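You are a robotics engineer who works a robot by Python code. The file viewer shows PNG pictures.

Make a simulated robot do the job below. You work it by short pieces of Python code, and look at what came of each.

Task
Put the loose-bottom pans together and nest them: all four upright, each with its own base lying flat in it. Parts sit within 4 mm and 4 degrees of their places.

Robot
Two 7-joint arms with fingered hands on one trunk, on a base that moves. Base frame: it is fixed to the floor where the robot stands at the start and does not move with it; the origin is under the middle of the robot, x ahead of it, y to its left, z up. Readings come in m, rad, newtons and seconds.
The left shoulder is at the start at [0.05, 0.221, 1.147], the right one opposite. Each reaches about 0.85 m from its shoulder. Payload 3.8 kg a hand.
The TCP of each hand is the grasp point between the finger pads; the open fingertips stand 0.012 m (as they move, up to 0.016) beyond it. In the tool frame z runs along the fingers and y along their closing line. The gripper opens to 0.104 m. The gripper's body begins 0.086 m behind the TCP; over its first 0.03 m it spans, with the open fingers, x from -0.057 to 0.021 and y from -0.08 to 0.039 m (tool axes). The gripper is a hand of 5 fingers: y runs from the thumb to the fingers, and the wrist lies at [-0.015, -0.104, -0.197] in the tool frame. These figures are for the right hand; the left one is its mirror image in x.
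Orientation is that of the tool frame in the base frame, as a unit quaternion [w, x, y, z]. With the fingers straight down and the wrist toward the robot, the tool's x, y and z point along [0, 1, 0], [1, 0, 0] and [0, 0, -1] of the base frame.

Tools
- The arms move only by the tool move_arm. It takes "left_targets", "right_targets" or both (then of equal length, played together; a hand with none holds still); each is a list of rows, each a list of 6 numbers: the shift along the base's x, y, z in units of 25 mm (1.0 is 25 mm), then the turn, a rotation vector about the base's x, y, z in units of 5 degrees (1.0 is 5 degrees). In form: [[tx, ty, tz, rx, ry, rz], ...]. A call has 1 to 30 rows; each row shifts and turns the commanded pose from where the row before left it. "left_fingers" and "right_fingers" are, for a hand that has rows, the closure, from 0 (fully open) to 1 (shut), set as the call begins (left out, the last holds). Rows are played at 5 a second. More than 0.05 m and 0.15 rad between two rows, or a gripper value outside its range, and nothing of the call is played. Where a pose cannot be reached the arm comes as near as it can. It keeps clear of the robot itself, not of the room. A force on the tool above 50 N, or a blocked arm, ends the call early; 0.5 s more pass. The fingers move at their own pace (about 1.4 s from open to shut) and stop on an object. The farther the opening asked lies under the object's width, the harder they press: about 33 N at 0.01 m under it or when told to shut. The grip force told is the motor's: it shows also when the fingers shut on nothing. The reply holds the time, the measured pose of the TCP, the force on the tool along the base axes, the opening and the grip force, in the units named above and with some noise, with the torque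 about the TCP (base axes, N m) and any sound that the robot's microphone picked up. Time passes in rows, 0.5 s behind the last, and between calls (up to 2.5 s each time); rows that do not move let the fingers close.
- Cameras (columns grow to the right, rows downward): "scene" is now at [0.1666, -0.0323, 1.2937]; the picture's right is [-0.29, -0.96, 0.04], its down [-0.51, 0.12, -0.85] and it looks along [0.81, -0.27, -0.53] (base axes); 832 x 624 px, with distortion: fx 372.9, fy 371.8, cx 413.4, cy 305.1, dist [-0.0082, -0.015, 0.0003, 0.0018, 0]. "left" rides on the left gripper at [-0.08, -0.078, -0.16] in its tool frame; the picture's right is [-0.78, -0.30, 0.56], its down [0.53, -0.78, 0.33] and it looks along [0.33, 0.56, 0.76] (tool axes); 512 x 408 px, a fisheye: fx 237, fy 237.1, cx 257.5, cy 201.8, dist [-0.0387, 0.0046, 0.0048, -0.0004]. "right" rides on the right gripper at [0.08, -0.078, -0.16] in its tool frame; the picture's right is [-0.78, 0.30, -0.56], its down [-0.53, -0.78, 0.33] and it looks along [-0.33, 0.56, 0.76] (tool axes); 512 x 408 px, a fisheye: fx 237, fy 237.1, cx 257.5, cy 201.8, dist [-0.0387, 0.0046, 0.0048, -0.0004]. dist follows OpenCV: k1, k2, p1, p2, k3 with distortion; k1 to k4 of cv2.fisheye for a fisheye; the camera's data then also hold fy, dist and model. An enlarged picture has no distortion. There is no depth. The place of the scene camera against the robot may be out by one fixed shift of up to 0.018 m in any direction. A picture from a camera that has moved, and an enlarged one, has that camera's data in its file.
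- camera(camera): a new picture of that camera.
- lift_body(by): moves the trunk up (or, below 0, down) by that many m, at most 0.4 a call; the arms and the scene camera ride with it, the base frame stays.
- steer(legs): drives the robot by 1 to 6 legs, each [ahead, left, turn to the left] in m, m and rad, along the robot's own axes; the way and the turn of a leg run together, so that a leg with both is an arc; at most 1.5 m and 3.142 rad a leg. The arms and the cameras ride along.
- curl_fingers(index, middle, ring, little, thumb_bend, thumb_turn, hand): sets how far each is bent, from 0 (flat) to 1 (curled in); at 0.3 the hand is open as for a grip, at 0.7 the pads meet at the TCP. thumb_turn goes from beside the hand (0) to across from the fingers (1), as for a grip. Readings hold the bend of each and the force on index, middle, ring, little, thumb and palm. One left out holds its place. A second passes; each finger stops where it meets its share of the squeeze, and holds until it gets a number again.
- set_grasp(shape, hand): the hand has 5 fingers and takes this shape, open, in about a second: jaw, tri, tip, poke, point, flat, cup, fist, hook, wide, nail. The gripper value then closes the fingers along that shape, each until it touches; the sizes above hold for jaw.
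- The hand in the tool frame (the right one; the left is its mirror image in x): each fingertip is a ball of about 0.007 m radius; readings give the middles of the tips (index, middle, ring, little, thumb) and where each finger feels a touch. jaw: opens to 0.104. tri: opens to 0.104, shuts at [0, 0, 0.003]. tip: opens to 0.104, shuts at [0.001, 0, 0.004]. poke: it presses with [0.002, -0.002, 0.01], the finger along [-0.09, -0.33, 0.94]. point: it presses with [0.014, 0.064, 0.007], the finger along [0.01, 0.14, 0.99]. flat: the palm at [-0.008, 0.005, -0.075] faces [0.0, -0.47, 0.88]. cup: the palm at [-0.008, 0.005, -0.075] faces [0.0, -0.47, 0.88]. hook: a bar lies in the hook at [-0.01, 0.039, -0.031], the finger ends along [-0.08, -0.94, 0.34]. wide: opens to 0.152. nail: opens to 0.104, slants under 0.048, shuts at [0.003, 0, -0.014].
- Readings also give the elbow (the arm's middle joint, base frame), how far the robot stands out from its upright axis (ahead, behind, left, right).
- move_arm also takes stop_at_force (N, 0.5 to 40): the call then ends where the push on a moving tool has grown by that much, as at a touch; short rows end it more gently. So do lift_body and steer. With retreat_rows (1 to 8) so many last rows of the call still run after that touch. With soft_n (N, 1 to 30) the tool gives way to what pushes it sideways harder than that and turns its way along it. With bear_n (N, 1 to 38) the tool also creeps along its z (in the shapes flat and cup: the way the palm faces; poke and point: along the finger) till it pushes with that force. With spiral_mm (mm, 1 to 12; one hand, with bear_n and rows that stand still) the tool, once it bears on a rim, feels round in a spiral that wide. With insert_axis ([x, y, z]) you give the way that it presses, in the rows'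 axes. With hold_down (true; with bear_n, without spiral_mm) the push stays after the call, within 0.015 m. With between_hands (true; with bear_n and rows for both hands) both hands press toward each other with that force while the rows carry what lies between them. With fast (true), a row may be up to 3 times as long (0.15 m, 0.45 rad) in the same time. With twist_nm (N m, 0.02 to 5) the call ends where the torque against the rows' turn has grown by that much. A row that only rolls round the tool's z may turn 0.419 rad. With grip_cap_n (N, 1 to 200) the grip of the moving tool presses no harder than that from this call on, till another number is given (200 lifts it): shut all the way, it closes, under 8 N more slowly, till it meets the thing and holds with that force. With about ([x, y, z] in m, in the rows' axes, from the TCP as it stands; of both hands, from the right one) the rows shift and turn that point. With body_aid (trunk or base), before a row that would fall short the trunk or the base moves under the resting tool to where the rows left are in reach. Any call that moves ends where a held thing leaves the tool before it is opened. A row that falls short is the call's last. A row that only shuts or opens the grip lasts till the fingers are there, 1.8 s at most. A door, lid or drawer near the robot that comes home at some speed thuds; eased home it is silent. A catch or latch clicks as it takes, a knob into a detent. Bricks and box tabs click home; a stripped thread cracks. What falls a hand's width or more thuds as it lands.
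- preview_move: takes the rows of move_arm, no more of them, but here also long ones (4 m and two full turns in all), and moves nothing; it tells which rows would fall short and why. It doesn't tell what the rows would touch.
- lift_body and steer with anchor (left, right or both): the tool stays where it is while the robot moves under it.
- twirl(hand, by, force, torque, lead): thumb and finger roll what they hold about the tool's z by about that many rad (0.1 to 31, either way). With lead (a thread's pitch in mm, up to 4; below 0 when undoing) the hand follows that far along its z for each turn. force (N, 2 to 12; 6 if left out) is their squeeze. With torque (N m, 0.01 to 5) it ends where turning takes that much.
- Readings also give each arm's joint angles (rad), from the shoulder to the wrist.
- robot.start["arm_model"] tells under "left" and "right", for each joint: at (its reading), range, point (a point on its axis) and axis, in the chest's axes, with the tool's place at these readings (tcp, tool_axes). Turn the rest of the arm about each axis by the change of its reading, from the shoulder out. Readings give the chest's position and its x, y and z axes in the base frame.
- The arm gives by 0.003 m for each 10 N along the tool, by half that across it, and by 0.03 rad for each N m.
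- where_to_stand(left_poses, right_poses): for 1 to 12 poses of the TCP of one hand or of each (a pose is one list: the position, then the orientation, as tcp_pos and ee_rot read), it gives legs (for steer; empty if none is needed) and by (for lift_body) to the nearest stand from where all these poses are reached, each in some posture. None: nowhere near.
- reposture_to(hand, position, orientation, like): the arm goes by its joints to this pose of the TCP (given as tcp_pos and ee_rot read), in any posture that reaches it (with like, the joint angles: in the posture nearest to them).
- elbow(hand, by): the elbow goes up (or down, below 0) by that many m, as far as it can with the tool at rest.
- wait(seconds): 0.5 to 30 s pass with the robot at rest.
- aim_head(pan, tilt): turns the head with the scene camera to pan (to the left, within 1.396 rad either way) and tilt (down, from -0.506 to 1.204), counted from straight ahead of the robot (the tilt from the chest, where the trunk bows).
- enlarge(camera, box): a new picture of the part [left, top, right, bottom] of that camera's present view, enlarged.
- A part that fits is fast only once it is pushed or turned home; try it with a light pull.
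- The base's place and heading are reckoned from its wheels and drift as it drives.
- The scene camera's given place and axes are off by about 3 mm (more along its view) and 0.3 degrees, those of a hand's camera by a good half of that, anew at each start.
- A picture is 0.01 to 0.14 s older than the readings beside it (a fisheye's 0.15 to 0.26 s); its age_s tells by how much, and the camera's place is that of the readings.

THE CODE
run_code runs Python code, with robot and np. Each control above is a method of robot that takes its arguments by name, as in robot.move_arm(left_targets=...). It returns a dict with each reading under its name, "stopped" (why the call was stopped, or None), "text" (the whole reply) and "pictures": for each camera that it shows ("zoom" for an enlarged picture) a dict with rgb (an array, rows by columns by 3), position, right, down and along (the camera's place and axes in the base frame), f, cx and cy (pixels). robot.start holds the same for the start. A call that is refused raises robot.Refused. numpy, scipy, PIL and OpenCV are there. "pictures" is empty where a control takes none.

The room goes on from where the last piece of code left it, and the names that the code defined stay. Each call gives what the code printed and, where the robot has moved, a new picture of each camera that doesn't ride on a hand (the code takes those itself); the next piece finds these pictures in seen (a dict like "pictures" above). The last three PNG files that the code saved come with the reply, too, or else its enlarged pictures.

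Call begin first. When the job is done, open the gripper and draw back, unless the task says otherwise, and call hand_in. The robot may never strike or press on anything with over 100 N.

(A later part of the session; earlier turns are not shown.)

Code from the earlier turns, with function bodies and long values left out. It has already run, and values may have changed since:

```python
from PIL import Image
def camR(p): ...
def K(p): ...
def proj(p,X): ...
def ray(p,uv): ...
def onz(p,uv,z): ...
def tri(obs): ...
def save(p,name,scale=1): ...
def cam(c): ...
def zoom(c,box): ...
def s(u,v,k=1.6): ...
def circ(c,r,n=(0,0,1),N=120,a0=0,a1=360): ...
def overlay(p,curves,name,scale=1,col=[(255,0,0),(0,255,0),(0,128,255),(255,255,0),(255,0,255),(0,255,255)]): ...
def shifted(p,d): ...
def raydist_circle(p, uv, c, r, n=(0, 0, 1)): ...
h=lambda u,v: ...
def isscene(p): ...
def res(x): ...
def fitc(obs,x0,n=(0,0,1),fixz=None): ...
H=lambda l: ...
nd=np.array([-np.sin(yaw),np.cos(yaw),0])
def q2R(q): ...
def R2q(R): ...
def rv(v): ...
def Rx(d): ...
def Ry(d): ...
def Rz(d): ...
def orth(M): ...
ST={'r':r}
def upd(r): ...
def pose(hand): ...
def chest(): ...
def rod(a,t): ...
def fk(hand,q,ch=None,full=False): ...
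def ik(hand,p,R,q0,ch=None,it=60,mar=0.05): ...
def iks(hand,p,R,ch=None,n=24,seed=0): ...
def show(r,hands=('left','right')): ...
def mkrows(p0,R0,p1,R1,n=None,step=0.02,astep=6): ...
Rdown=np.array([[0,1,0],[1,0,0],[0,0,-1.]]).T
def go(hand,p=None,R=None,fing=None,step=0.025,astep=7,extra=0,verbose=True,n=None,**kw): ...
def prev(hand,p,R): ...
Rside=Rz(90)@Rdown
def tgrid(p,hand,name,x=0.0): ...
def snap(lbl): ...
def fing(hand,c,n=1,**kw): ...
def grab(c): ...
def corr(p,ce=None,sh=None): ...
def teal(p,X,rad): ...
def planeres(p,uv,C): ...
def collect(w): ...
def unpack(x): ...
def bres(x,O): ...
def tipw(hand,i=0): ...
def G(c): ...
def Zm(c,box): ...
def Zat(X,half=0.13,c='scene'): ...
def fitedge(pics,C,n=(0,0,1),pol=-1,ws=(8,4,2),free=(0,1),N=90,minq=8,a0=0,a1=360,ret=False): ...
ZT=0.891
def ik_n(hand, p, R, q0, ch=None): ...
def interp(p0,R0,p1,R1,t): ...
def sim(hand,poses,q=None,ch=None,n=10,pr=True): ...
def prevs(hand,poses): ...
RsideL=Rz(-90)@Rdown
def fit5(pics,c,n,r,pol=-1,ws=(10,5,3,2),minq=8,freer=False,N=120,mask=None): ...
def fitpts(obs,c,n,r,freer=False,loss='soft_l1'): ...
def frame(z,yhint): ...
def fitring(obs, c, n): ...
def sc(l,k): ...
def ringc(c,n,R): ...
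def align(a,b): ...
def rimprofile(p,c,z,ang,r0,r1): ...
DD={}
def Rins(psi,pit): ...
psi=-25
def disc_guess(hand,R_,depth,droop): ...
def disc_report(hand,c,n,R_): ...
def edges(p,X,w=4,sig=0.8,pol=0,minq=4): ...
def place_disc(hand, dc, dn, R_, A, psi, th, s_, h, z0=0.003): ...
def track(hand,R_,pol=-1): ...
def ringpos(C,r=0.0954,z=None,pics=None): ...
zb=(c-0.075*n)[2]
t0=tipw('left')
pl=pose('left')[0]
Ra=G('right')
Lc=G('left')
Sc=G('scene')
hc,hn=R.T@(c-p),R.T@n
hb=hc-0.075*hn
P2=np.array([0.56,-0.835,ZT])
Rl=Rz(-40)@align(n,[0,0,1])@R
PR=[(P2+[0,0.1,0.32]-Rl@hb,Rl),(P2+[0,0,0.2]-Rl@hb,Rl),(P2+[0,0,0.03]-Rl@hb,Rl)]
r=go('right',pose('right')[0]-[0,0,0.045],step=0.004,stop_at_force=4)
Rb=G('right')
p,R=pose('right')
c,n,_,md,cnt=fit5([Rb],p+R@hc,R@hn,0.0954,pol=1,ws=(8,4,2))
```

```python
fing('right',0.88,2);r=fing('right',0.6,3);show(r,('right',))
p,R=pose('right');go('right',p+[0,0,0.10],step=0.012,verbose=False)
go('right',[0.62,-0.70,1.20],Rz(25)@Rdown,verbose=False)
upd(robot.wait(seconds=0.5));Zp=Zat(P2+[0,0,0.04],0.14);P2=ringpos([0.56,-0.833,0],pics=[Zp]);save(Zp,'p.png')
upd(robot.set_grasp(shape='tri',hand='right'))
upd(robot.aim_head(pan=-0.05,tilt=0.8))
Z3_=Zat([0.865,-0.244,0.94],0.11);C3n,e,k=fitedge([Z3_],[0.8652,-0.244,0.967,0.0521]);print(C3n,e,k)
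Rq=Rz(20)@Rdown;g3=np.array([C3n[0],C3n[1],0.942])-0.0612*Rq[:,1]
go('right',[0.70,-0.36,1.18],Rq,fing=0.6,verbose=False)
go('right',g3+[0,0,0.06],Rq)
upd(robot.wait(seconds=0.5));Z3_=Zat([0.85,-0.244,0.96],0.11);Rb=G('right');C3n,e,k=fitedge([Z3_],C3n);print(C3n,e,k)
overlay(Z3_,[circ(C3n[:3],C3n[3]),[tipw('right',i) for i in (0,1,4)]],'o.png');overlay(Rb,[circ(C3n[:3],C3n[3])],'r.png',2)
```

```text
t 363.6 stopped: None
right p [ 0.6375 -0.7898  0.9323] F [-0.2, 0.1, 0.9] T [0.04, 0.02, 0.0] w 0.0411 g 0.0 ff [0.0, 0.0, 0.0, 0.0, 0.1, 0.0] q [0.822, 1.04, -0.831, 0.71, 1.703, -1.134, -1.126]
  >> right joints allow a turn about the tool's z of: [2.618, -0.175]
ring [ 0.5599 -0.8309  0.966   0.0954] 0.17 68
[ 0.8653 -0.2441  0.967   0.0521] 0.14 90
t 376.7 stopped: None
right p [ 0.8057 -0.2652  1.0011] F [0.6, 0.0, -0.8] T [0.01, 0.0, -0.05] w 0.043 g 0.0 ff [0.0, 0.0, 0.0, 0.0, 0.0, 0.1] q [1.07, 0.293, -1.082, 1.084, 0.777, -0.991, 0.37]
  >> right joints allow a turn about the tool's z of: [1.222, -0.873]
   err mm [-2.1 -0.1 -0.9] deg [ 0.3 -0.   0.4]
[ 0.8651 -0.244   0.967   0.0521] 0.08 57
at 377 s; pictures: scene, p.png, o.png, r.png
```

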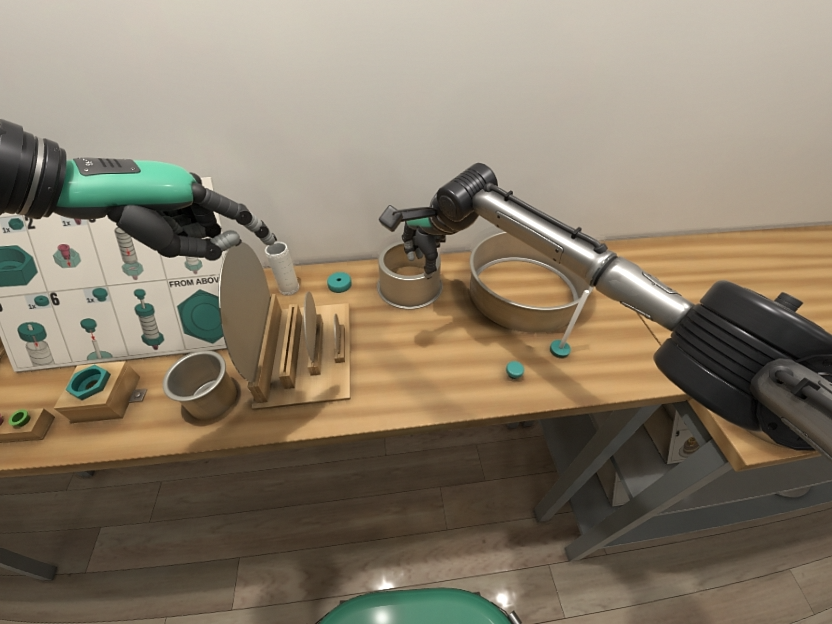

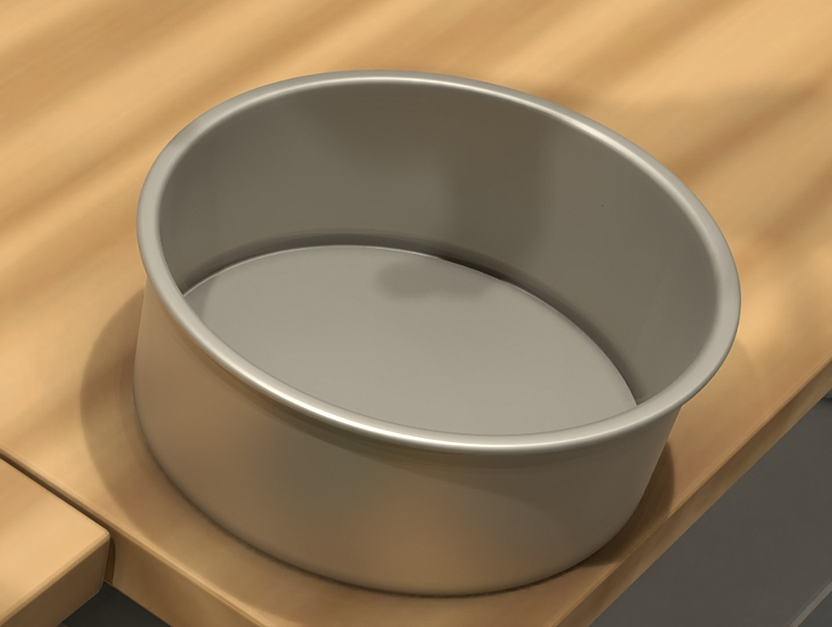

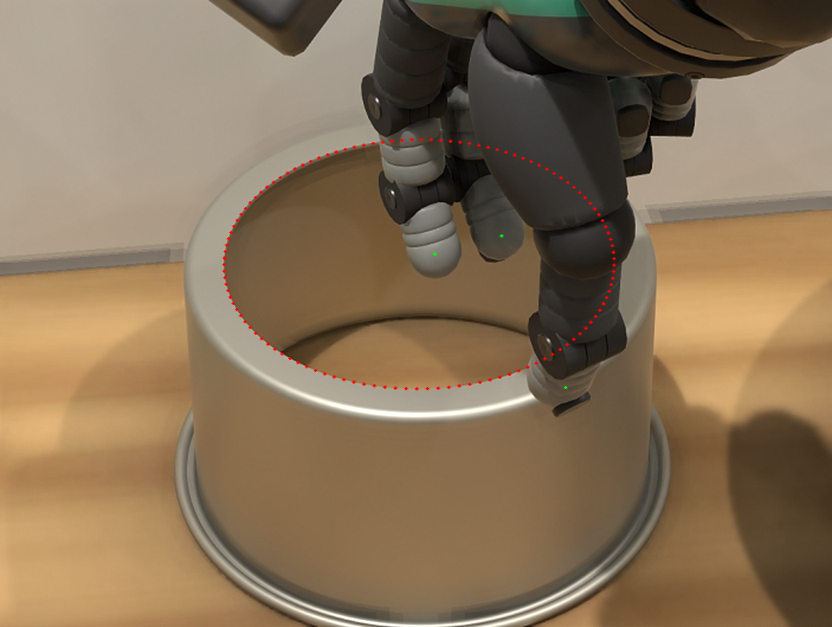

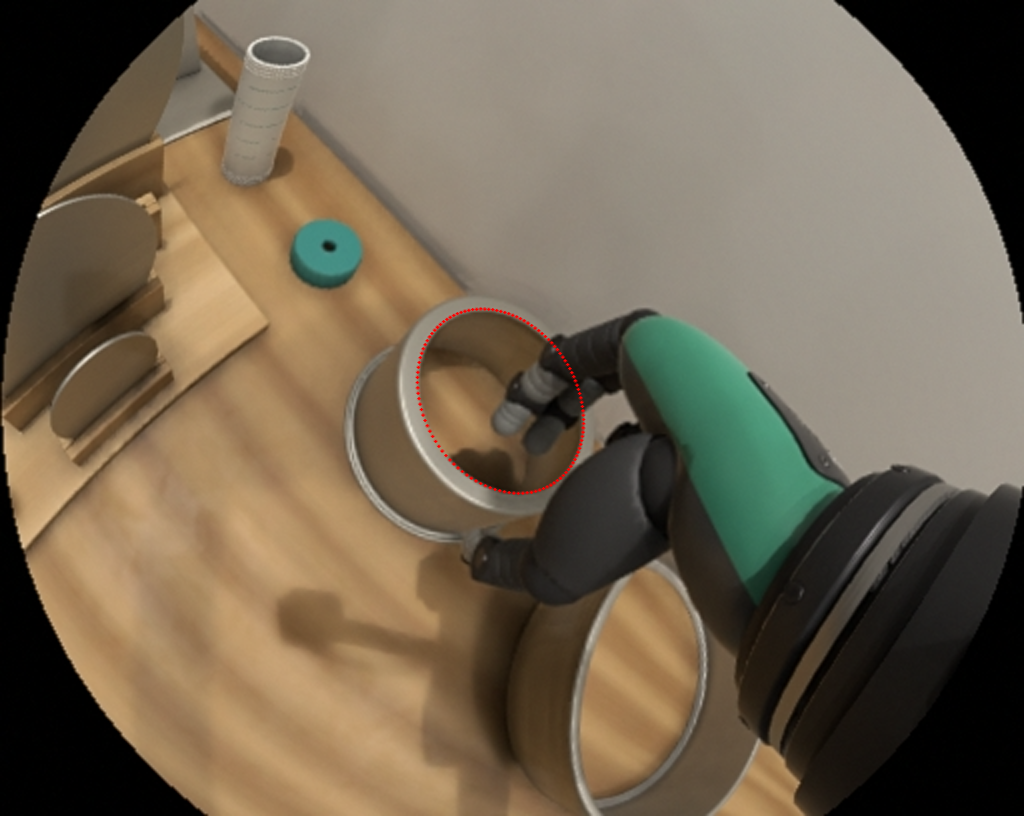

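```python
go('right',g3+0.0012*Rq[:,1],Rq,step=0.01,stop_at_force=3)
r=fing('right',1.0,7);show(r,('right',));print(r['right_fingertips'])
go('right',pose('right')[0]+[0,0,0.04],step=0.008)
go('right',[0.70,-0.28,1.10],step=0.02,verbose=False);upd(robot.wait(seconds=0.5))
p,R=pose('right');Z3_=Zat(p+[0.05,0.02,0],0.11);Rb=G('right')
c,n,_,md,cnt=fit5([Z3_,Rb],p+R@[0,0.0612,-0.025],[0,0,1],0.0521,ws=(10,6,3,2));print(c,n,md,cnt)
hc,hn=R.T@(c-p),R.T@n;print(hc,hn)
overlay(Z3_,[circ(c,0.0521,n)],'o.png');overlay(Rb,[circ(c,0.0521,n)],'r.png',2)
```

```text
t 380.0 stopped: None
right p [ 0.8105 -0.2648  0.9413] F [0.4, -0.5, 0.2] T [0.01, 0.01, 0.04] w 0.043 g 0.0 ff [0.0, 0.0, 0.0, 0.0, 0.0, 0.1] q [1.026, 0.227, -1.122, 0.916, 0.764, -0.848, 0.344]
  >> right joints allow a turn about the tool's z of: [1.047, -0.524]
   err mm [ 1.6 -0.2 -0.7] deg [ 0.1  0.2 -0.2]
t 383.4 stopped: None
right p [ 0.8106 -0.2646  0.9413] F [-0.4, 0.1, -0.6] T [-0.07, 0.07, -0.02] w 0.0 g 32.4 ff [16.9, 12.2, 0.0, 0.0, 28.8, 0.0] q [1.028, 0.225, -1.122, 0.915, 0.764, -0.85, 0.344]
  >> right joints allow a turn about the tool's z of: [1.047, -0.524]
[[0.0075, 0.0013, 0.0026], [-0.0095, 0.0031, 0.0017], [-0.0251, -0.0058, -0.0645], [-0.0366, -0.0078, -0.0684], [-0.0006, -0.0093, 0.0014]]
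t 385.0 stopped: None
right p [ 0.8103 -0.265   0.9814] F [-0.8, -0.5, -1.6] T [-0.02, 0.12, 0.01] w 0.0 g 33.2 ff [16.8, 12.6, 0.0, 0.1, 28.8, 0.1] q [1.061, 0.267, -1.098, 1.021, 0.771, -0.948, 0.365]
  >> right joints allow a turn about the tool's z of: [1.222, -0.698]
   err mm [-0.3 -0.4  0.1] deg [0. 0. 0.]
[ 0.7612 -0.2552  1.1214] [ 0.0005 -0.0207  0.9998] 0.22 156
[ 0.003   0.0671 -0.02  ] [-0.0164 -0.0089 -0.9998]
at 388 s; pictures: scene, o.png, r.png
```

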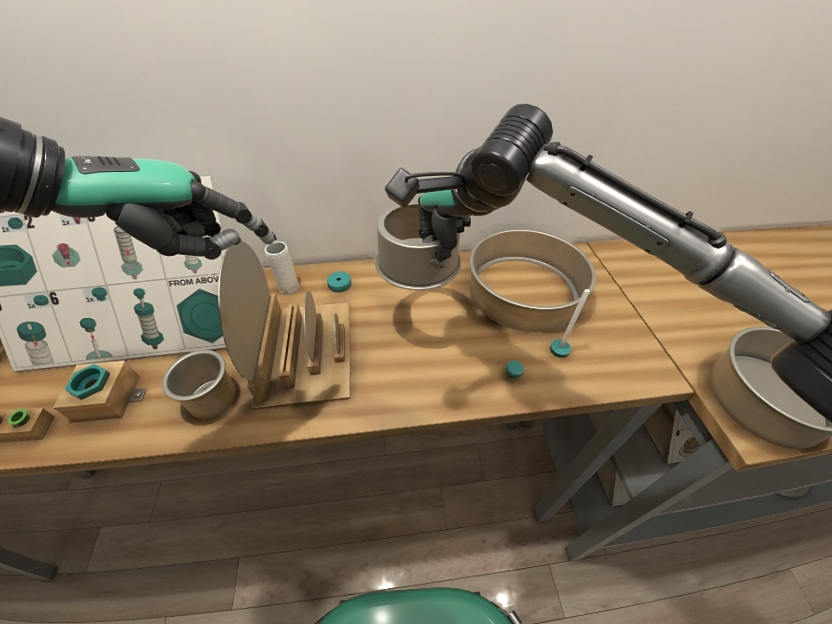

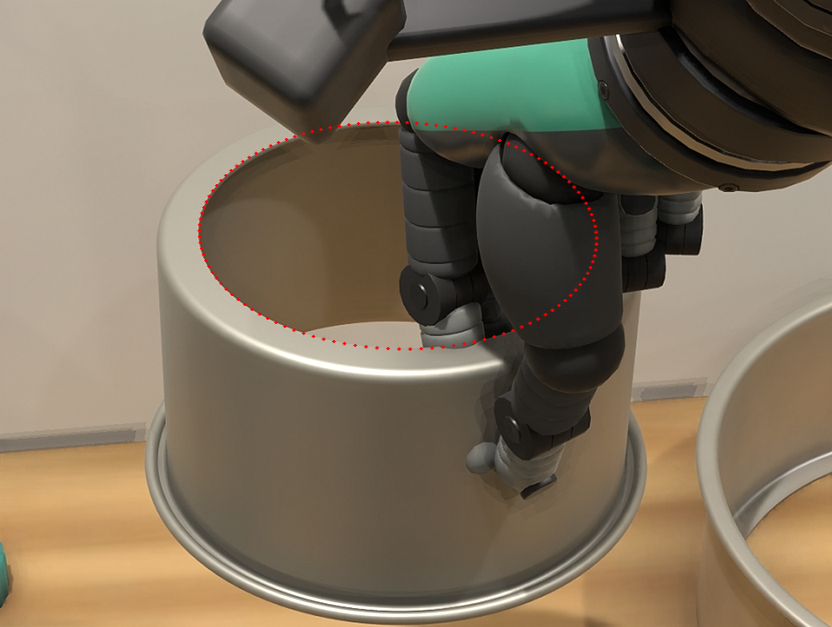

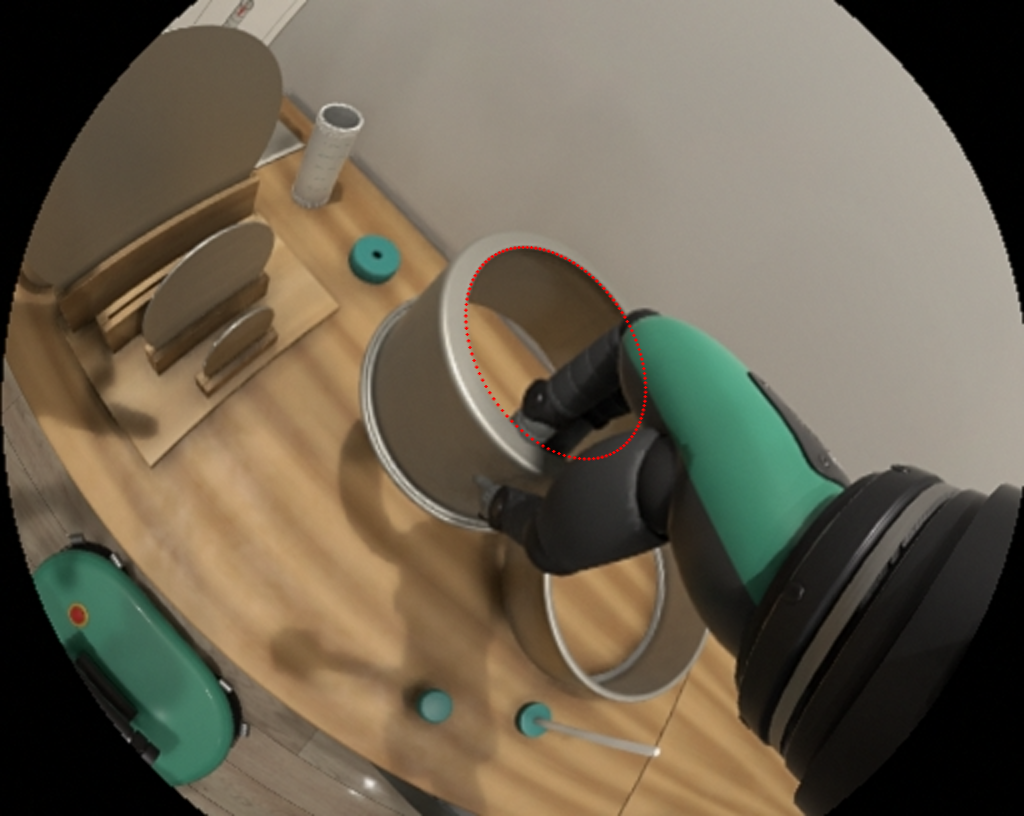

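```python
hc=np.array([0,0.059,-0.024]);hn=np.array([0,0,-1.])
cen=np.array([0.57,-0.25,1.33]);Rh=Rx(88)@Rside
PR=[(np.array([0.63,-0.33,1.20]),Rside),(cen-Rh@(hc-0.038*hn),Rh)];sim('right',PR);prevs('right',PR)
upd(robot.set_grasp(shape='jaw',hand='left'))
RL=Rx(-90)@RsideL
PL=[(np.array([0.58,-0.02,1.27]),Rz(-65)@Rdown),(np.array([0.58,-0.04,1.31]),Rx(-30)@RsideL),(cen+[0,0.11,0.062],RL)];sim('left',PL);prevs('left',PL)
for p_,R_ in PL: go('left',p_,R_,fing=0.55,verbose=False)
for p_,R_ in PR: go('right',p_,R_,step=0.02,astep=5,verbose=False)
upd(robot.aim_head(pan=-0.05,tilt=0.55));show(ST['r'])
p,R=pose('right');c3,n3=p+R@hc,-R@hn
Lc=G('left');Rr=G('right');Sc=Zat(cen,0.14)
def ringc(c,n,R): return [circ(c,R-0.009,n),circ(c+0.001*n,R+0.0015,n),circ(c+0.075*n,R+0.0093,n),circ(c+0.075*n,R+0.0025,n)]
overlay(Lc,ringc(c3,n3,0.061),'l.png',2);overlay(Sc,ringc(c3,n3,0.061),'o.png');overlay(Rr,ringc(c3,n3,0.061),'r.png',2)
```

```text
right [ 0.63 -0.33  1.2 ] err 0.0 margin 0.5 q [ 1.25  0.76 -0.94  1.64  1.79 -1.51 -0.73] elbow [ 0.4  -0.62  1.27] wrist [ 0.65 -0.43  1.4 ]
right [ 0.57  -0.266  1.272] err 0.0002 margin 0.4 q [ 0.26  0.32 -0.14  1.8   2.46 -1.16 -1.34] elbow [ 0.28 -0.53  1.07] wrist [ 0.59 -0.47  1.17]
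15 rows each: every row is in reach
left [ 0.58 -0.02  1.27] err 0.0002 margin 0.31 q [ 1.04  0.98 -0.49  1.94  1.71 -1.63 -0.29] elbow [0.34 0.24 1.26] wrist [0.55 0.08 1.47]
left [ 0.58 -0.04  1.31] err 0.0001 margin 0.42 q [ 0.91  0.95 -0.37  1.72  2.22 -1.5  -0.82] elbow [0.34 0.23 1.24] wrist [0.59 0.15 1.43]
left [ 0.57  -0.14   1.392] err 0.0001 margin 0.52 q [ 0.44  0.22  0.02  1.9   2.31 -1.1  -0.96] elbow [0.33 0.07 1.08] wrist [0.58 0.06 1.29]
10 rows each: every row is in reach
t 402.9 stopped: None
left p [ 0.5688 -0.1411  1.3907] F [-0.2, -0.6, 0.5] T [-0.02, 0.01, 0.02] w 0.0463 g 0.0 ff [0.0, 0.0, 0.0, 0.0, 0.1, 0.0] q [0.44, 0.187, 0.04, 1.904, 2.258, -1.129, -0.92]
right p [ 0.5702 -0.2648  1.2725] F [0.4, -0.6, -0.8] T [-0.02, -0.04, 0.0] w 0.0 g 33.2 ff [14.2, 14.9, 0.0, 0.0, 30.5, 0.0] q [0.262, 0.37, -0.185, 1.806, 2.515, -1.122, -1.382]
at 403 s; pictures: scene, l.png, o.png, r.png
```

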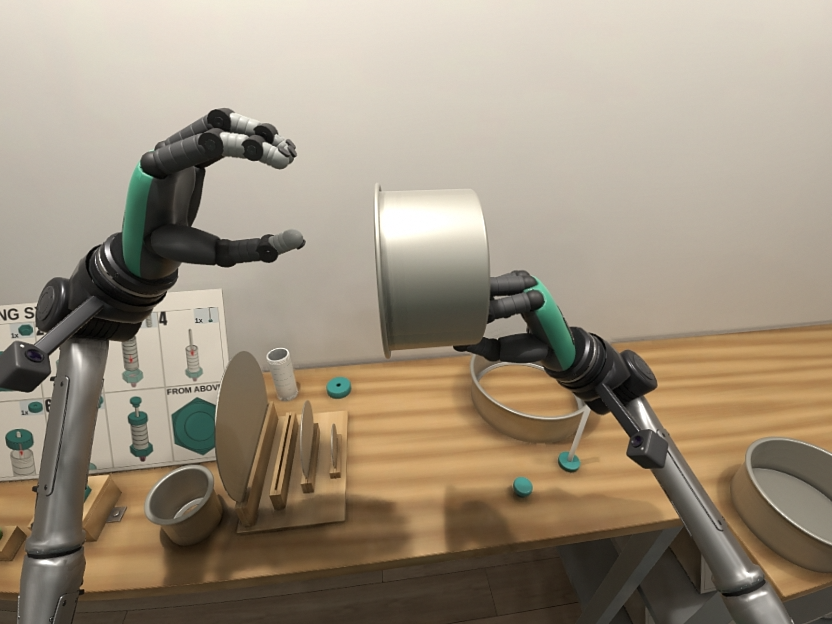

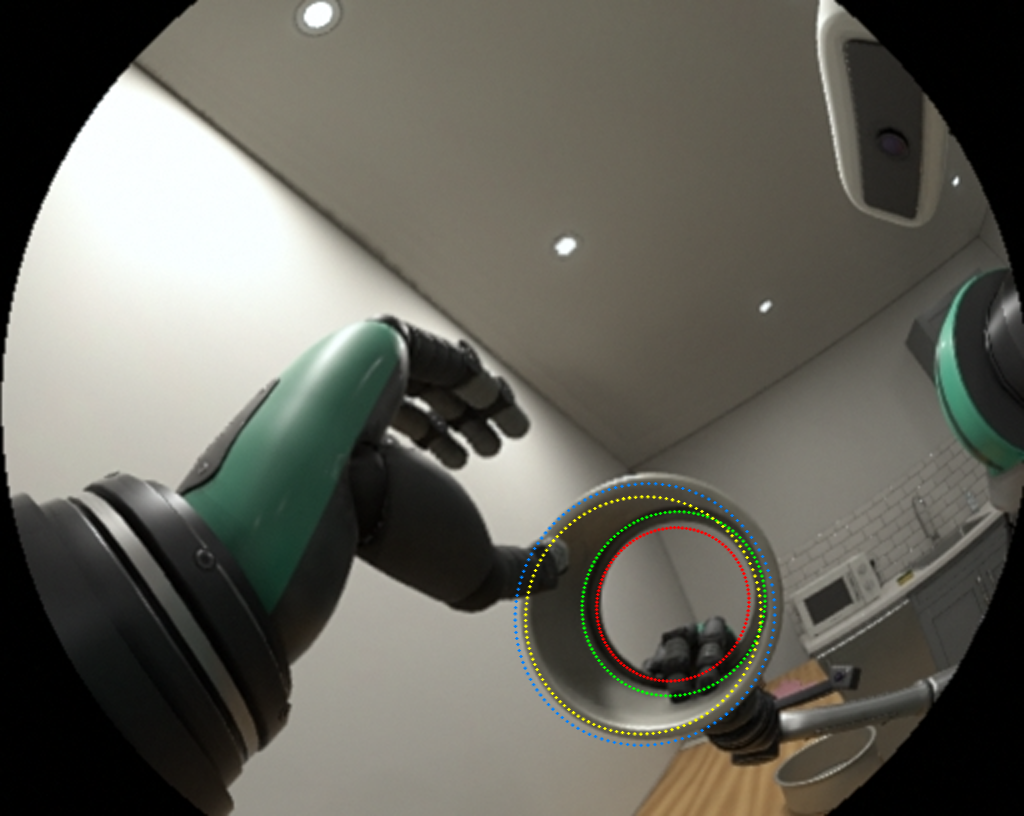

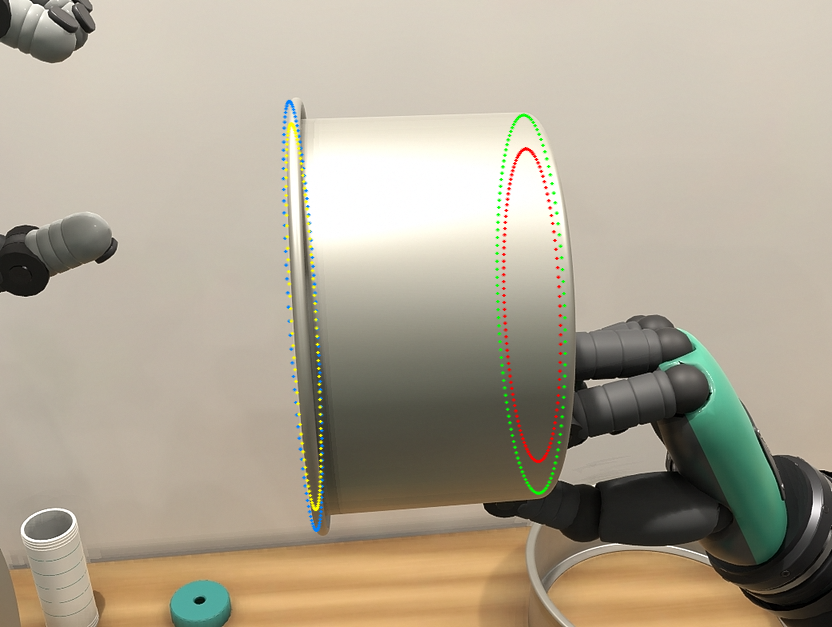

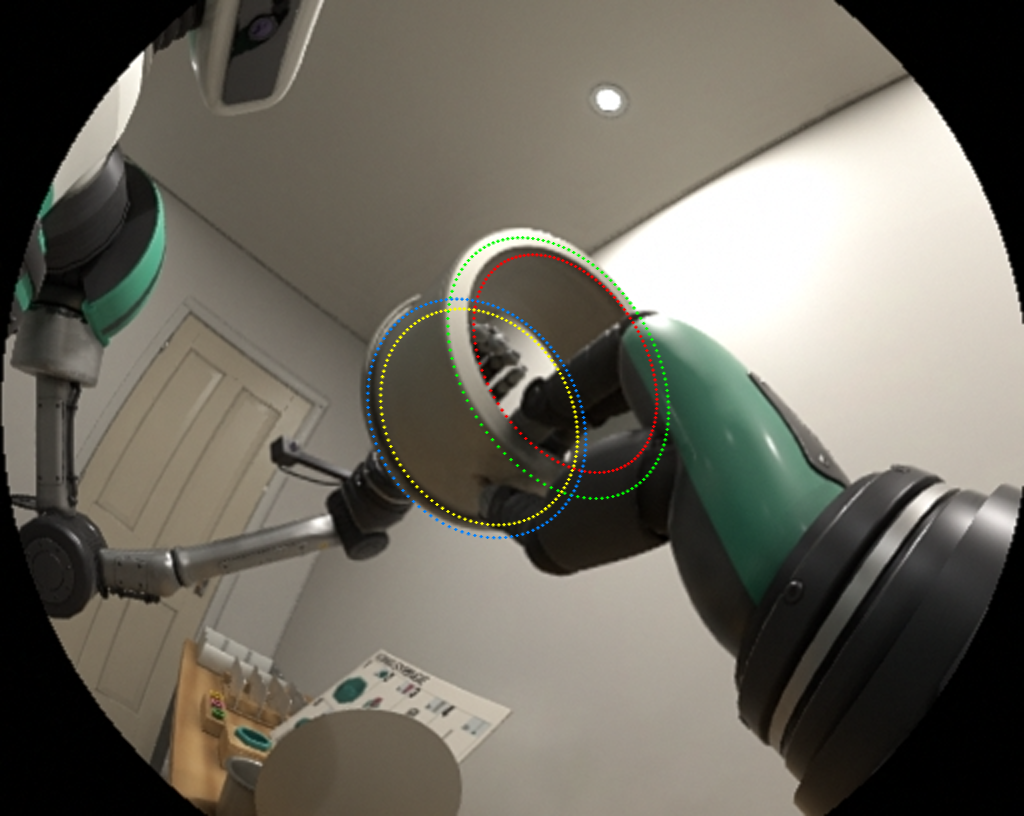

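```python
c3b=c3+[-0.003,-0.002,0.003];RL=frame(-n3,[0,0,1.])
gL=c3b+(0.0765-0.034)*n3+RL[:,1]*0.0635+RL[:,0]*(-0.002);print(gL)
go('left',gL+0.06*n3,RL,verbose=False)
go('left',gL,RL,step=0.01,stop_at_force=3)
r=fing('left',1.0,7);show(r);print(r['left_fingertips'])
save(G('left'),'l.png',1.6)
```

```text
[ 0.5651 -0.2438  1.3972]
t 406.6 stopped: None
left p [ 0.5652 -0.2431  1.3975] F [0.3, -0.5, 0.9] T [0.02, -0.03, -0.01] w 0.0463 g 0.0 ff [0.0, 0.0, 0.0, 0.0, 0.0, 0.0] q [0.482, 0.19, -0.276, 1.922, 2.307, -0.843, -1.131]
  >> left joints allow a turn about the tool's z of: [2.443, -1.222]
   err mm [0.1 0.7 0.3] deg [-0.  -0.2  0.4]
t 409.8 stopped: None
left p [ 0.5652 -0.243   1.3973] F [-0.1, -1.1, 1.2] T [-0.08, -0.08, -0.01] w 0.0 g 33.2 ff [18.4, 9.8, 2.0, 0.0, 31.0, 0.1] q [0.48, 0.187, -0.274, 1.92, 2.309, -0.845, -1.133]
right p [ 0.5698 -0.2644  1.2709] F [-0.6, -0.3, -0.9] T [0.0, -0.01, 0.03] w 0.0 g 32.7 ff [14.5, 15.5, 0.1, 0.1, 29.8, 0.1] q [0.262, 0.37, -0.183, 1.806, 2.517, -1.122, -1.381]
  >> left joints allow a turn about the tool's z of: [2.443, -1.222]
[[-0.0066, 0.0034, 0.004], [0.008, 0.0036, 0.0048], [0.0266, -0.0007, -0.0012], [0.0428, 0.0019, -0.0123], [-0.0019, -0.0071, 0.0022]]
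at 410 s; pictures: scene, l.png
```

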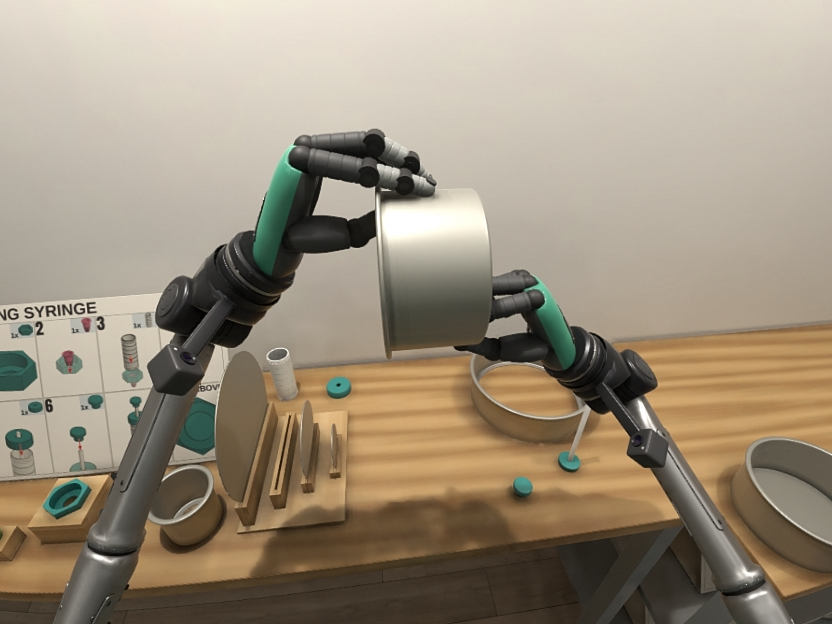

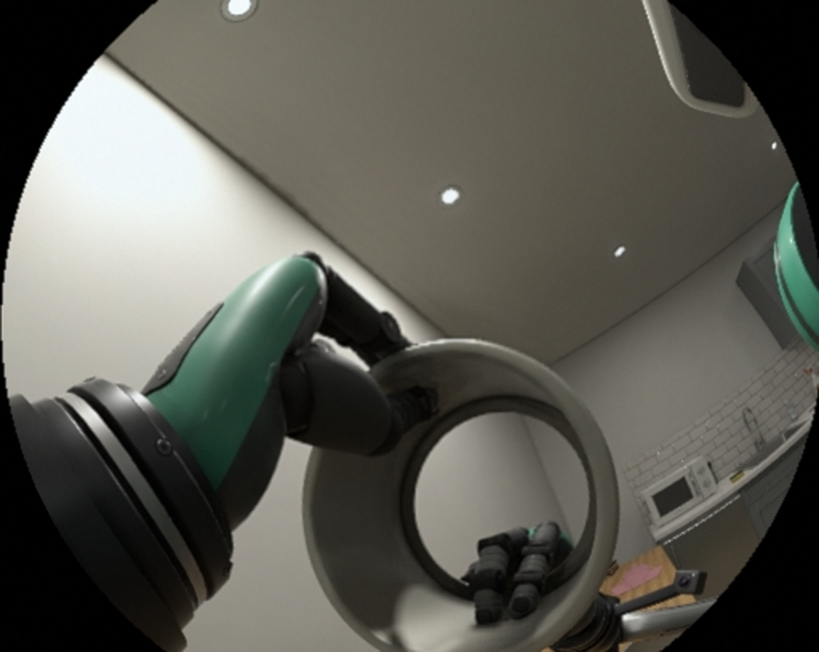

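```python
fing('right',0.85,2);r=fing('right',0.58,3);show(r)
p,R=pose('right');go('right',p-0.07*R[:,2],step=0.012,verbose=False)
go('right',[0.56,-0.50,1.30],Rx(45)@Rside,verbose=False)
go('left',[0.60,-0.25,1.25],Rz(10)@Rx(-40)@RsideL,step=0.02,astep=5,verbose=False)
Rp3=Rins(-50,100)
go('left',[0.70,-0.30,1.07],Rp3,step=0.02,astep=5)
upd(robot.aim_head(pan=-0.05,tilt=0.8))
p,R=pose('left');Lc=G('left');Sc=Zat(p,0.13)
Rd=R@Rx(-10);c0=p+R@[0,-0.001,0.002]+Rd@[0,-0.0635,-0.036];n0=-Rd[:,2]
c,n,_,md,cnt=fit5([Lc,Sc],c0,n0,0.0703,pol=1,ws=(12,8,4,2));print(c,n,md,cnt)
overlay(Lc,[circ(c,0.0703,n)],'l.png',2);overlay(Sc,[circ(c,0.0703,n)],'o.png')
```

```text
t 413.0 stopped: None
left p [ 0.5651 -0.2429  1.3972] F [-0.4, -1.0, -0.2] T [0.04, -0.01, 0.0] w 0.0 g 33.2 ff [20.1, 8.9, 1.4, 0.1, 31.6, 0.0] q [0.48, 0.19, -0.274, 1.922, 2.307, -0.843, -1.131]
right p [ 0.5699 -0.2646  1.271 ] F [-0.4, -0.7, 0.4] T [0.03, 0.02, 0.0] w 0.042 g 0.1 ff [0.1, 0.0, 0.0, 0.1, 0.0, 0.1] q [0.262, 0.37, -0.183, 1.806, 2.517, -1.122, -1.381]
  >> right joints allow a turn about the tool's z of: [1.396, -2.094]
t 422.3 stopped: None
left p [ 0.6976 -0.2998  1.0685] F [-0.5, -1.1, 1.2] T [-0.07, -0.07, 0.02] w 0.0 g 33.0 ff [20.6, 10.2, 1.3, 0.1, 31.7, 0.0] q [1.234, 0.143, -1.201, 1.225, 1.084, -1.264, 0.105]
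  >> left joints allow a turn about the tool's z of: [0.873, -1.745]
   err mm [-2.4  0.2 -1.5] deg [ 0.  -0.3 -0.1]
[ 0.6603 -0.2518  1.1045] [ 0.0655 -0.1081  0.992 ] 0.23 176
at 423 s; pictures: scene, l.png, o.png
```

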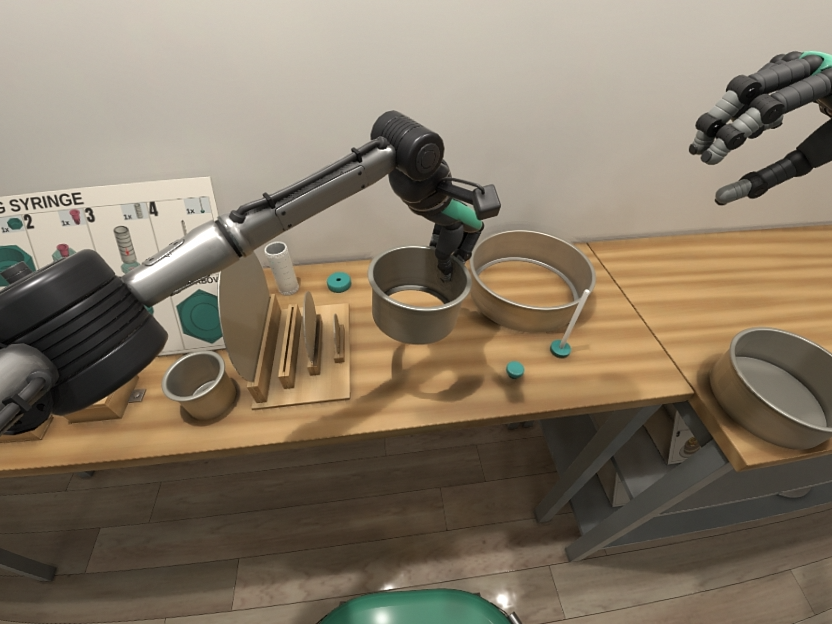

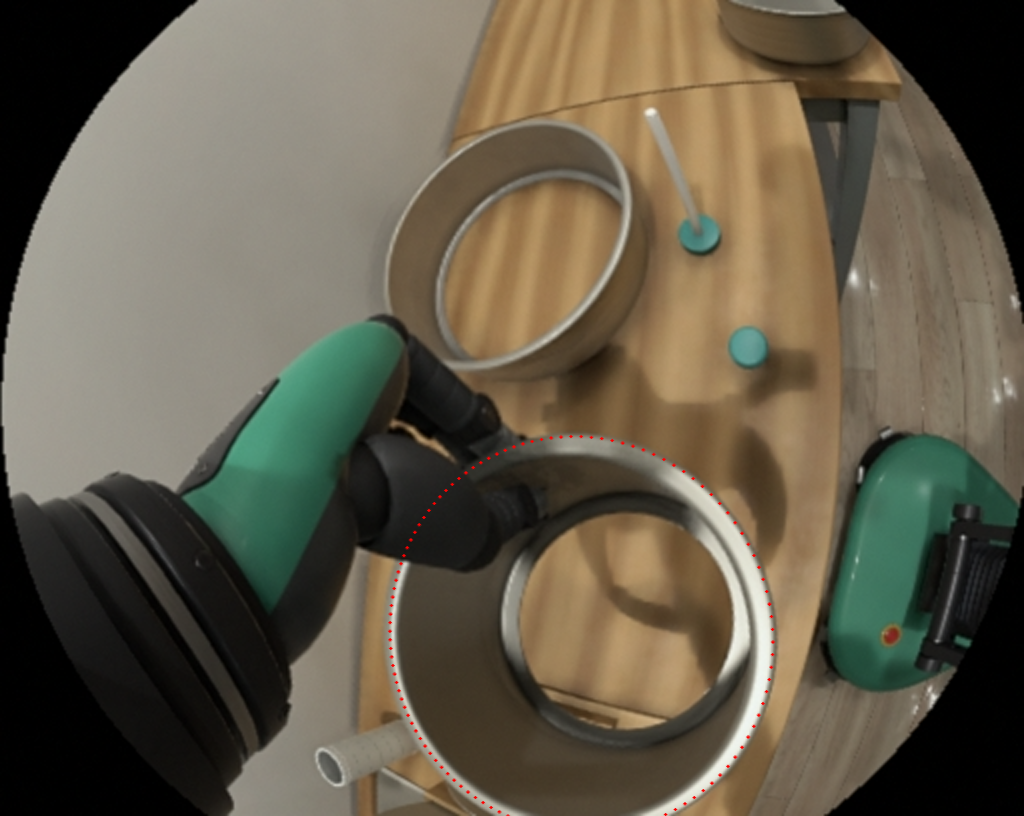

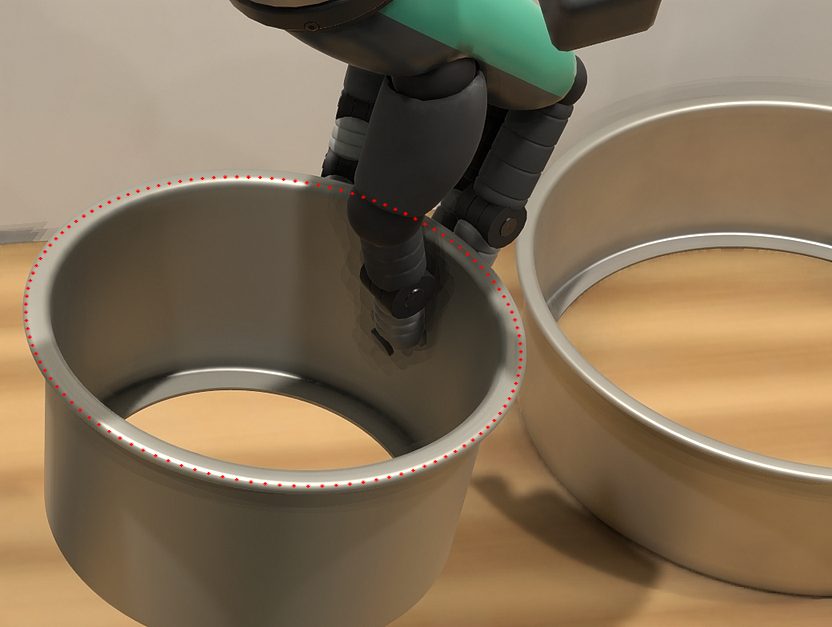

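```python
hb=R.T@(c-0.075*n-p);Rl=align(n,[0,0,1])@R;A3=np.array([0.665,-0.255,ZT])
go('left',A3+[0,0,0.02]-Rl@hb,Rl,step=0.015,verbose=False)
r=go('left',pose('left')[0]-[0,0,0.03],step=0.003,stop_at_force=3.5);print(pose('left')[0]+pose('left')[1]@hb)
p,R=pose('left');c_,n_,_,md,cnt=fit5([G('left')],p+R@hb+[0,0,0.075],[0,0,1],0.0703,pol=1,ws=(6,4,2));print(c_,n_,md,cnt)
```

```text
t 429.1 stopped: stopped in row 11 (left hand): the force on the tool changed by as much as was asked; the commanded pose now lies on the row's line, as far along as the tool got
left p [ 0.7059 -0.3057  0.933 ] F [0.3, 0.0, 1.1] T [-0.05, -0.01, -0.01] w 0.0 g 32.9 ff [21.1, 10.1, 1.2, 0.0, 32.6, 0.0] q [1.011, 0.133, -1.255, 1.079, 0.993, -0.89, -0.003]
  >> left joints allow a turn about the tool's z of: [0.698, -1.571]
  >> stopped in row 11 (left hand): the force on the tool changed by as much as was asked; the commanded pose now lies on the row's line, as far along as the tool got
   err mm [ 0.9 -0.1  3.7] deg [-0.1 -0.   0. ]
[ 0.6661 -0.2544  0.8866]
[ 0.6654 -0.2554  0.9635] [0.0403 0.0074 0.9992] 0.18 91
at 429 s; pictures: scene
```

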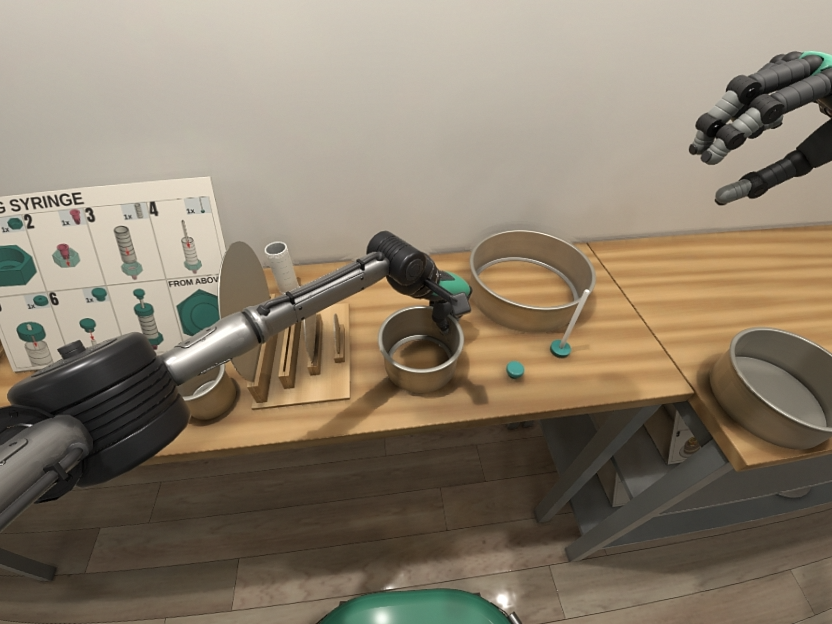

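```python
fing('left',0.88,2);r=fing('left',0.62,3)
go('left',pose('left')[0]+[0,0,0.09],step=0.012,verbose=False)
go('left',[0.67,-0.17,1.14],Rz(-75)@Rdown,verbose=False)
upd(robot.set_grasp(shape='tri',hand='left'))
Rg=Rz(4)@Rx(9)@RsideL
top3=np.array([0.7021,-0.0688,1.0174]);gp=top3+[0,0,-0.012]
go('left',gp+[0,-0.012,0.11],Rg,fing=0.84,extra=3,verbose=False)
go('left',gp+[0,-0.001,0.032],Rg,step=0.012,stop_at_force=3);upd(robot.wait(seconds=0.5))
Zd=Zat([0.70,-0.06,1.03],0.10);Lc=G('left')
overlay(Zd,[circ(DD[3][:3],DD[3][3],nd),[tipw('left',i) for i in (0,1,4)]],'o.png');overlay(Lc,[circ(DD[3][:3],DD[3][3],nd),[tipw('left',i) for i in (0,1,4)]],'l.png',2)
A3=ringpos(A3,0.0703)
```

```text
t 443.1 stopped: None
left p [ 0.7019 -0.0686  1.0368] F [-0.3, 0.9, -0.6] T [0.0, 0.03, 0.0] w 0.0167 g 0.1 ff [0.0, 0.0, 0.0, 0.0, 0.0, 0.0] q [1.105, 0.597, -1.03, 1.26, 1.527, -1.401, -0.991]
  >> left joints allow a turn about the tool's z of: [0.873, -3.84]
   err mm [-0.2  1.2 -0.6] deg [-0.2 -0.1 -0.2]
ring [ 0.6631 -0.2543  0.966   0.0703] 0.3 90
at 444 s; pictures: scene, o.png, l.png
```

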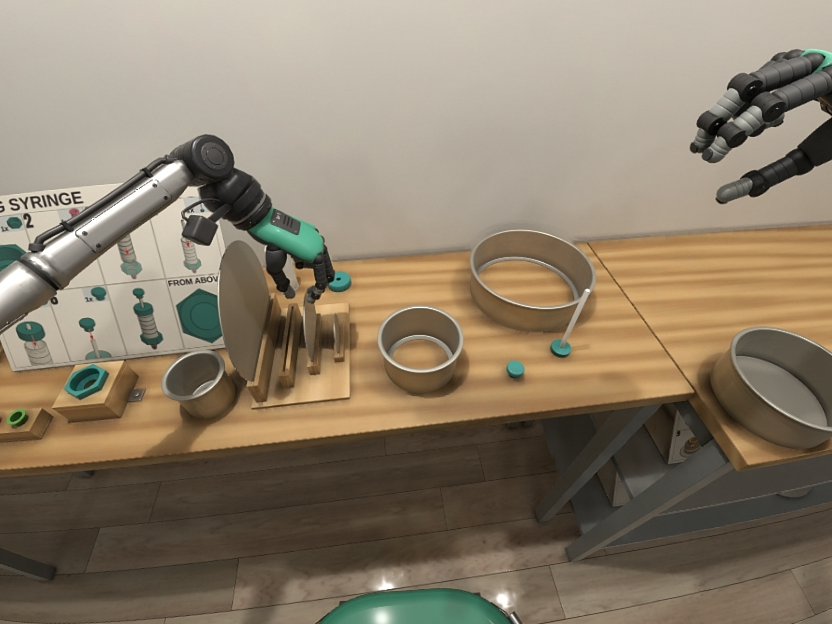

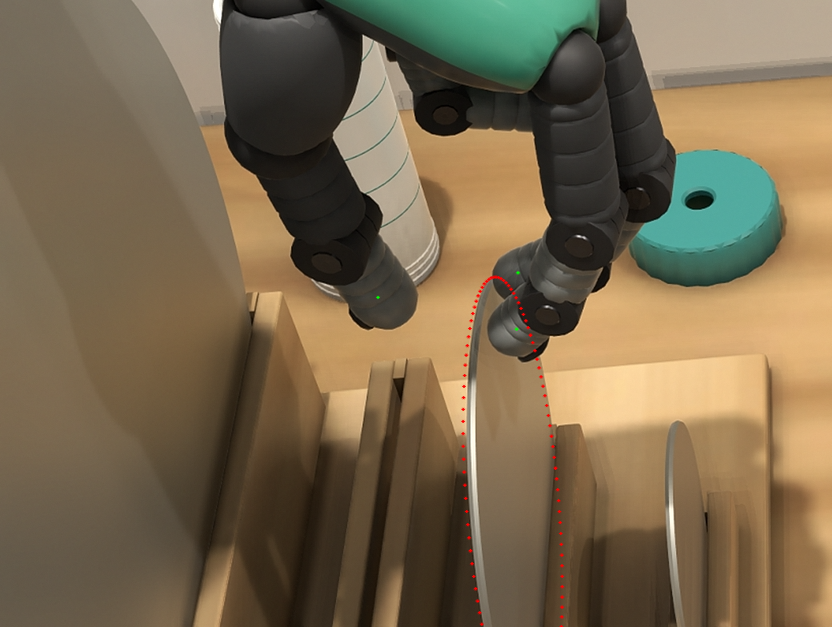

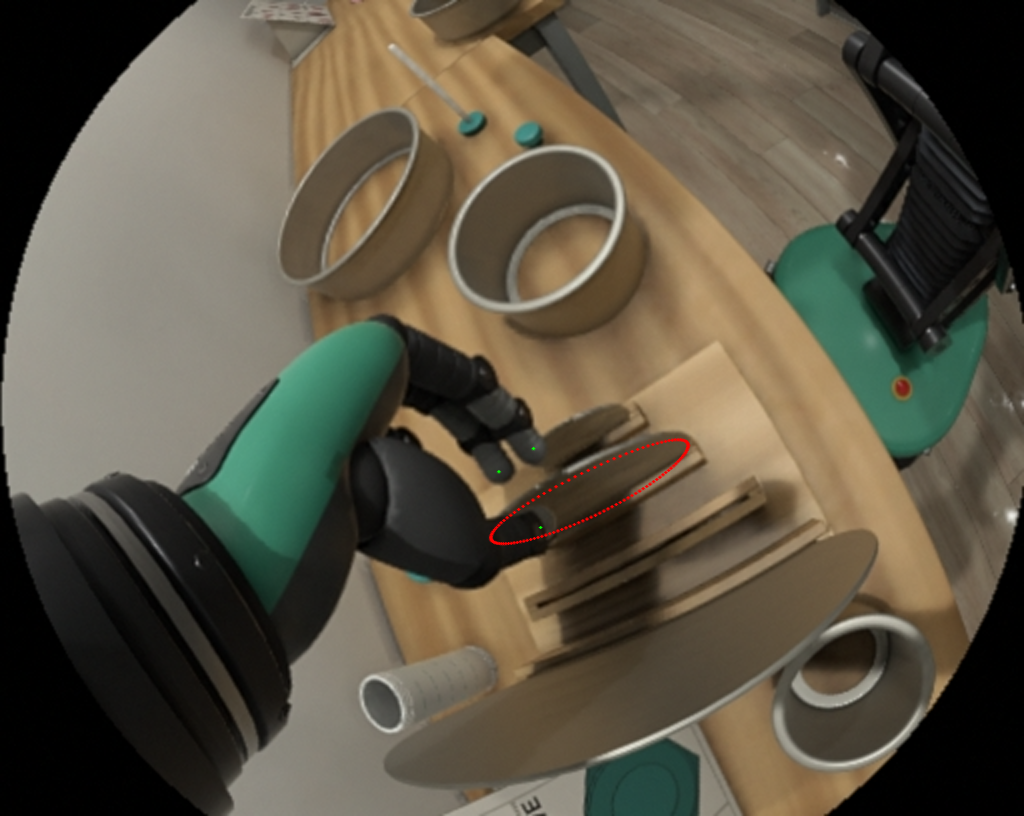

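```python
go('left',gp+[0,-0.002,0],Rg,step=0.006,stop_at_force=3)
r=fing('left',1.0,5);show(r,('left',))
go('left',pose('left')[0]+[0,0,0.025],Rz(4)@Rx(5)@RsideL,step=0.005,verbose=False)
go('left',pose('left')[0]+[0,0,0.04],Rz(4)@Rx(2)@RsideL,step=0.008)
PL=[(np.array([0.69,-0.08,1.15]),Rz(4)@RsideL),(np.array([0.65,-0.20,1.15]),Rins(-50,80)),(np.array([0.63,-0.24,1.10]),Rins(psi,44))]
for p_,R_ in PL: r=go('left',p_,R_,step=0.02,astep=5,verbose=False)
upd(robot.wait(seconds=0.5));Lc=G('left');c,n=disc_guess('left',0.0605,0.015,7)
c,n,rr,md,cnt=fit5([Lc],c,n,0.0605,pol=-1,ws=(10,6,3,2));print(md,cnt)
dc,dn=disc_report('left',c,n,0.0605)
Zd=Zat(c,0.12);overlay(Zd,[circ(c,0.0605,n)],'o.png');overlay(Lc,[circ(c,0.0605,n),circ(A3+[0,0,0.075],0.0703)],'l.png',2)
```

```text
t 445.2 stopped: None
left p [ 0.7017 -0.0711  1.0056] F [0.4, -0.3, 0.3] T [0.02, 0.03, -0.03] w 0.0167 g 0.1 ff [0.1, 0.1, 0.0, 0.0, 0.0, 0.0] q [1.063, 0.576, -1.04, 1.218, 1.508, -1.356, -1.03]
  >> left joints allow a turn about the tool's z of: [0.873, -2.618]
   err mm [-0.4 -0.3  0.2] deg [-0.2  0.  -0.2]
t 447.4 stopped: None
left p [ 0.702  -0.071   1.0056] F [-0.6, 1.4, 0.6] T [-0.07, 0.03, -0.04] w 0.0001 g 32.9 ff [15.1, 15.2, 0.0, 0.1, 30.8, 0.0] q [1.061, 0.576, -1.038, 1.22, 1.508, -1.354, -1.031]
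  >> left joints allow a turn about the tool's z of: [0.873, -2.618]
t 450.3 stopped: None
left p [ 0.7026 -0.0717  1.0696] F [-0.5, -0.3, -0.3] T [0.02, 0.0, 0.02] w 0.0001 g 32.7 ff [15.6, 14.9, 0.0, 0.0, 30.6, 0.1] q [1.093, 0.635, -0.969, 1.286, 1.62, -1.391, -1.016]
  >> left joints allow a turn about the tool's z of: [1.047, -4.014]
   err mm [ 1.7  0.  -0.8] deg [ 0.2 -0.4  0.2]
0.2 93
in tool c [-0.003  -0.0028  0.0431] n [-0.0189  0.997   0.0748] droop 4.3 depth 0.0193 | world c [ 0.6547 -0.2532  1.0669] tilt 48.7 heading -26.4
at 458 s; pictures: scene, o.png, l.png
```

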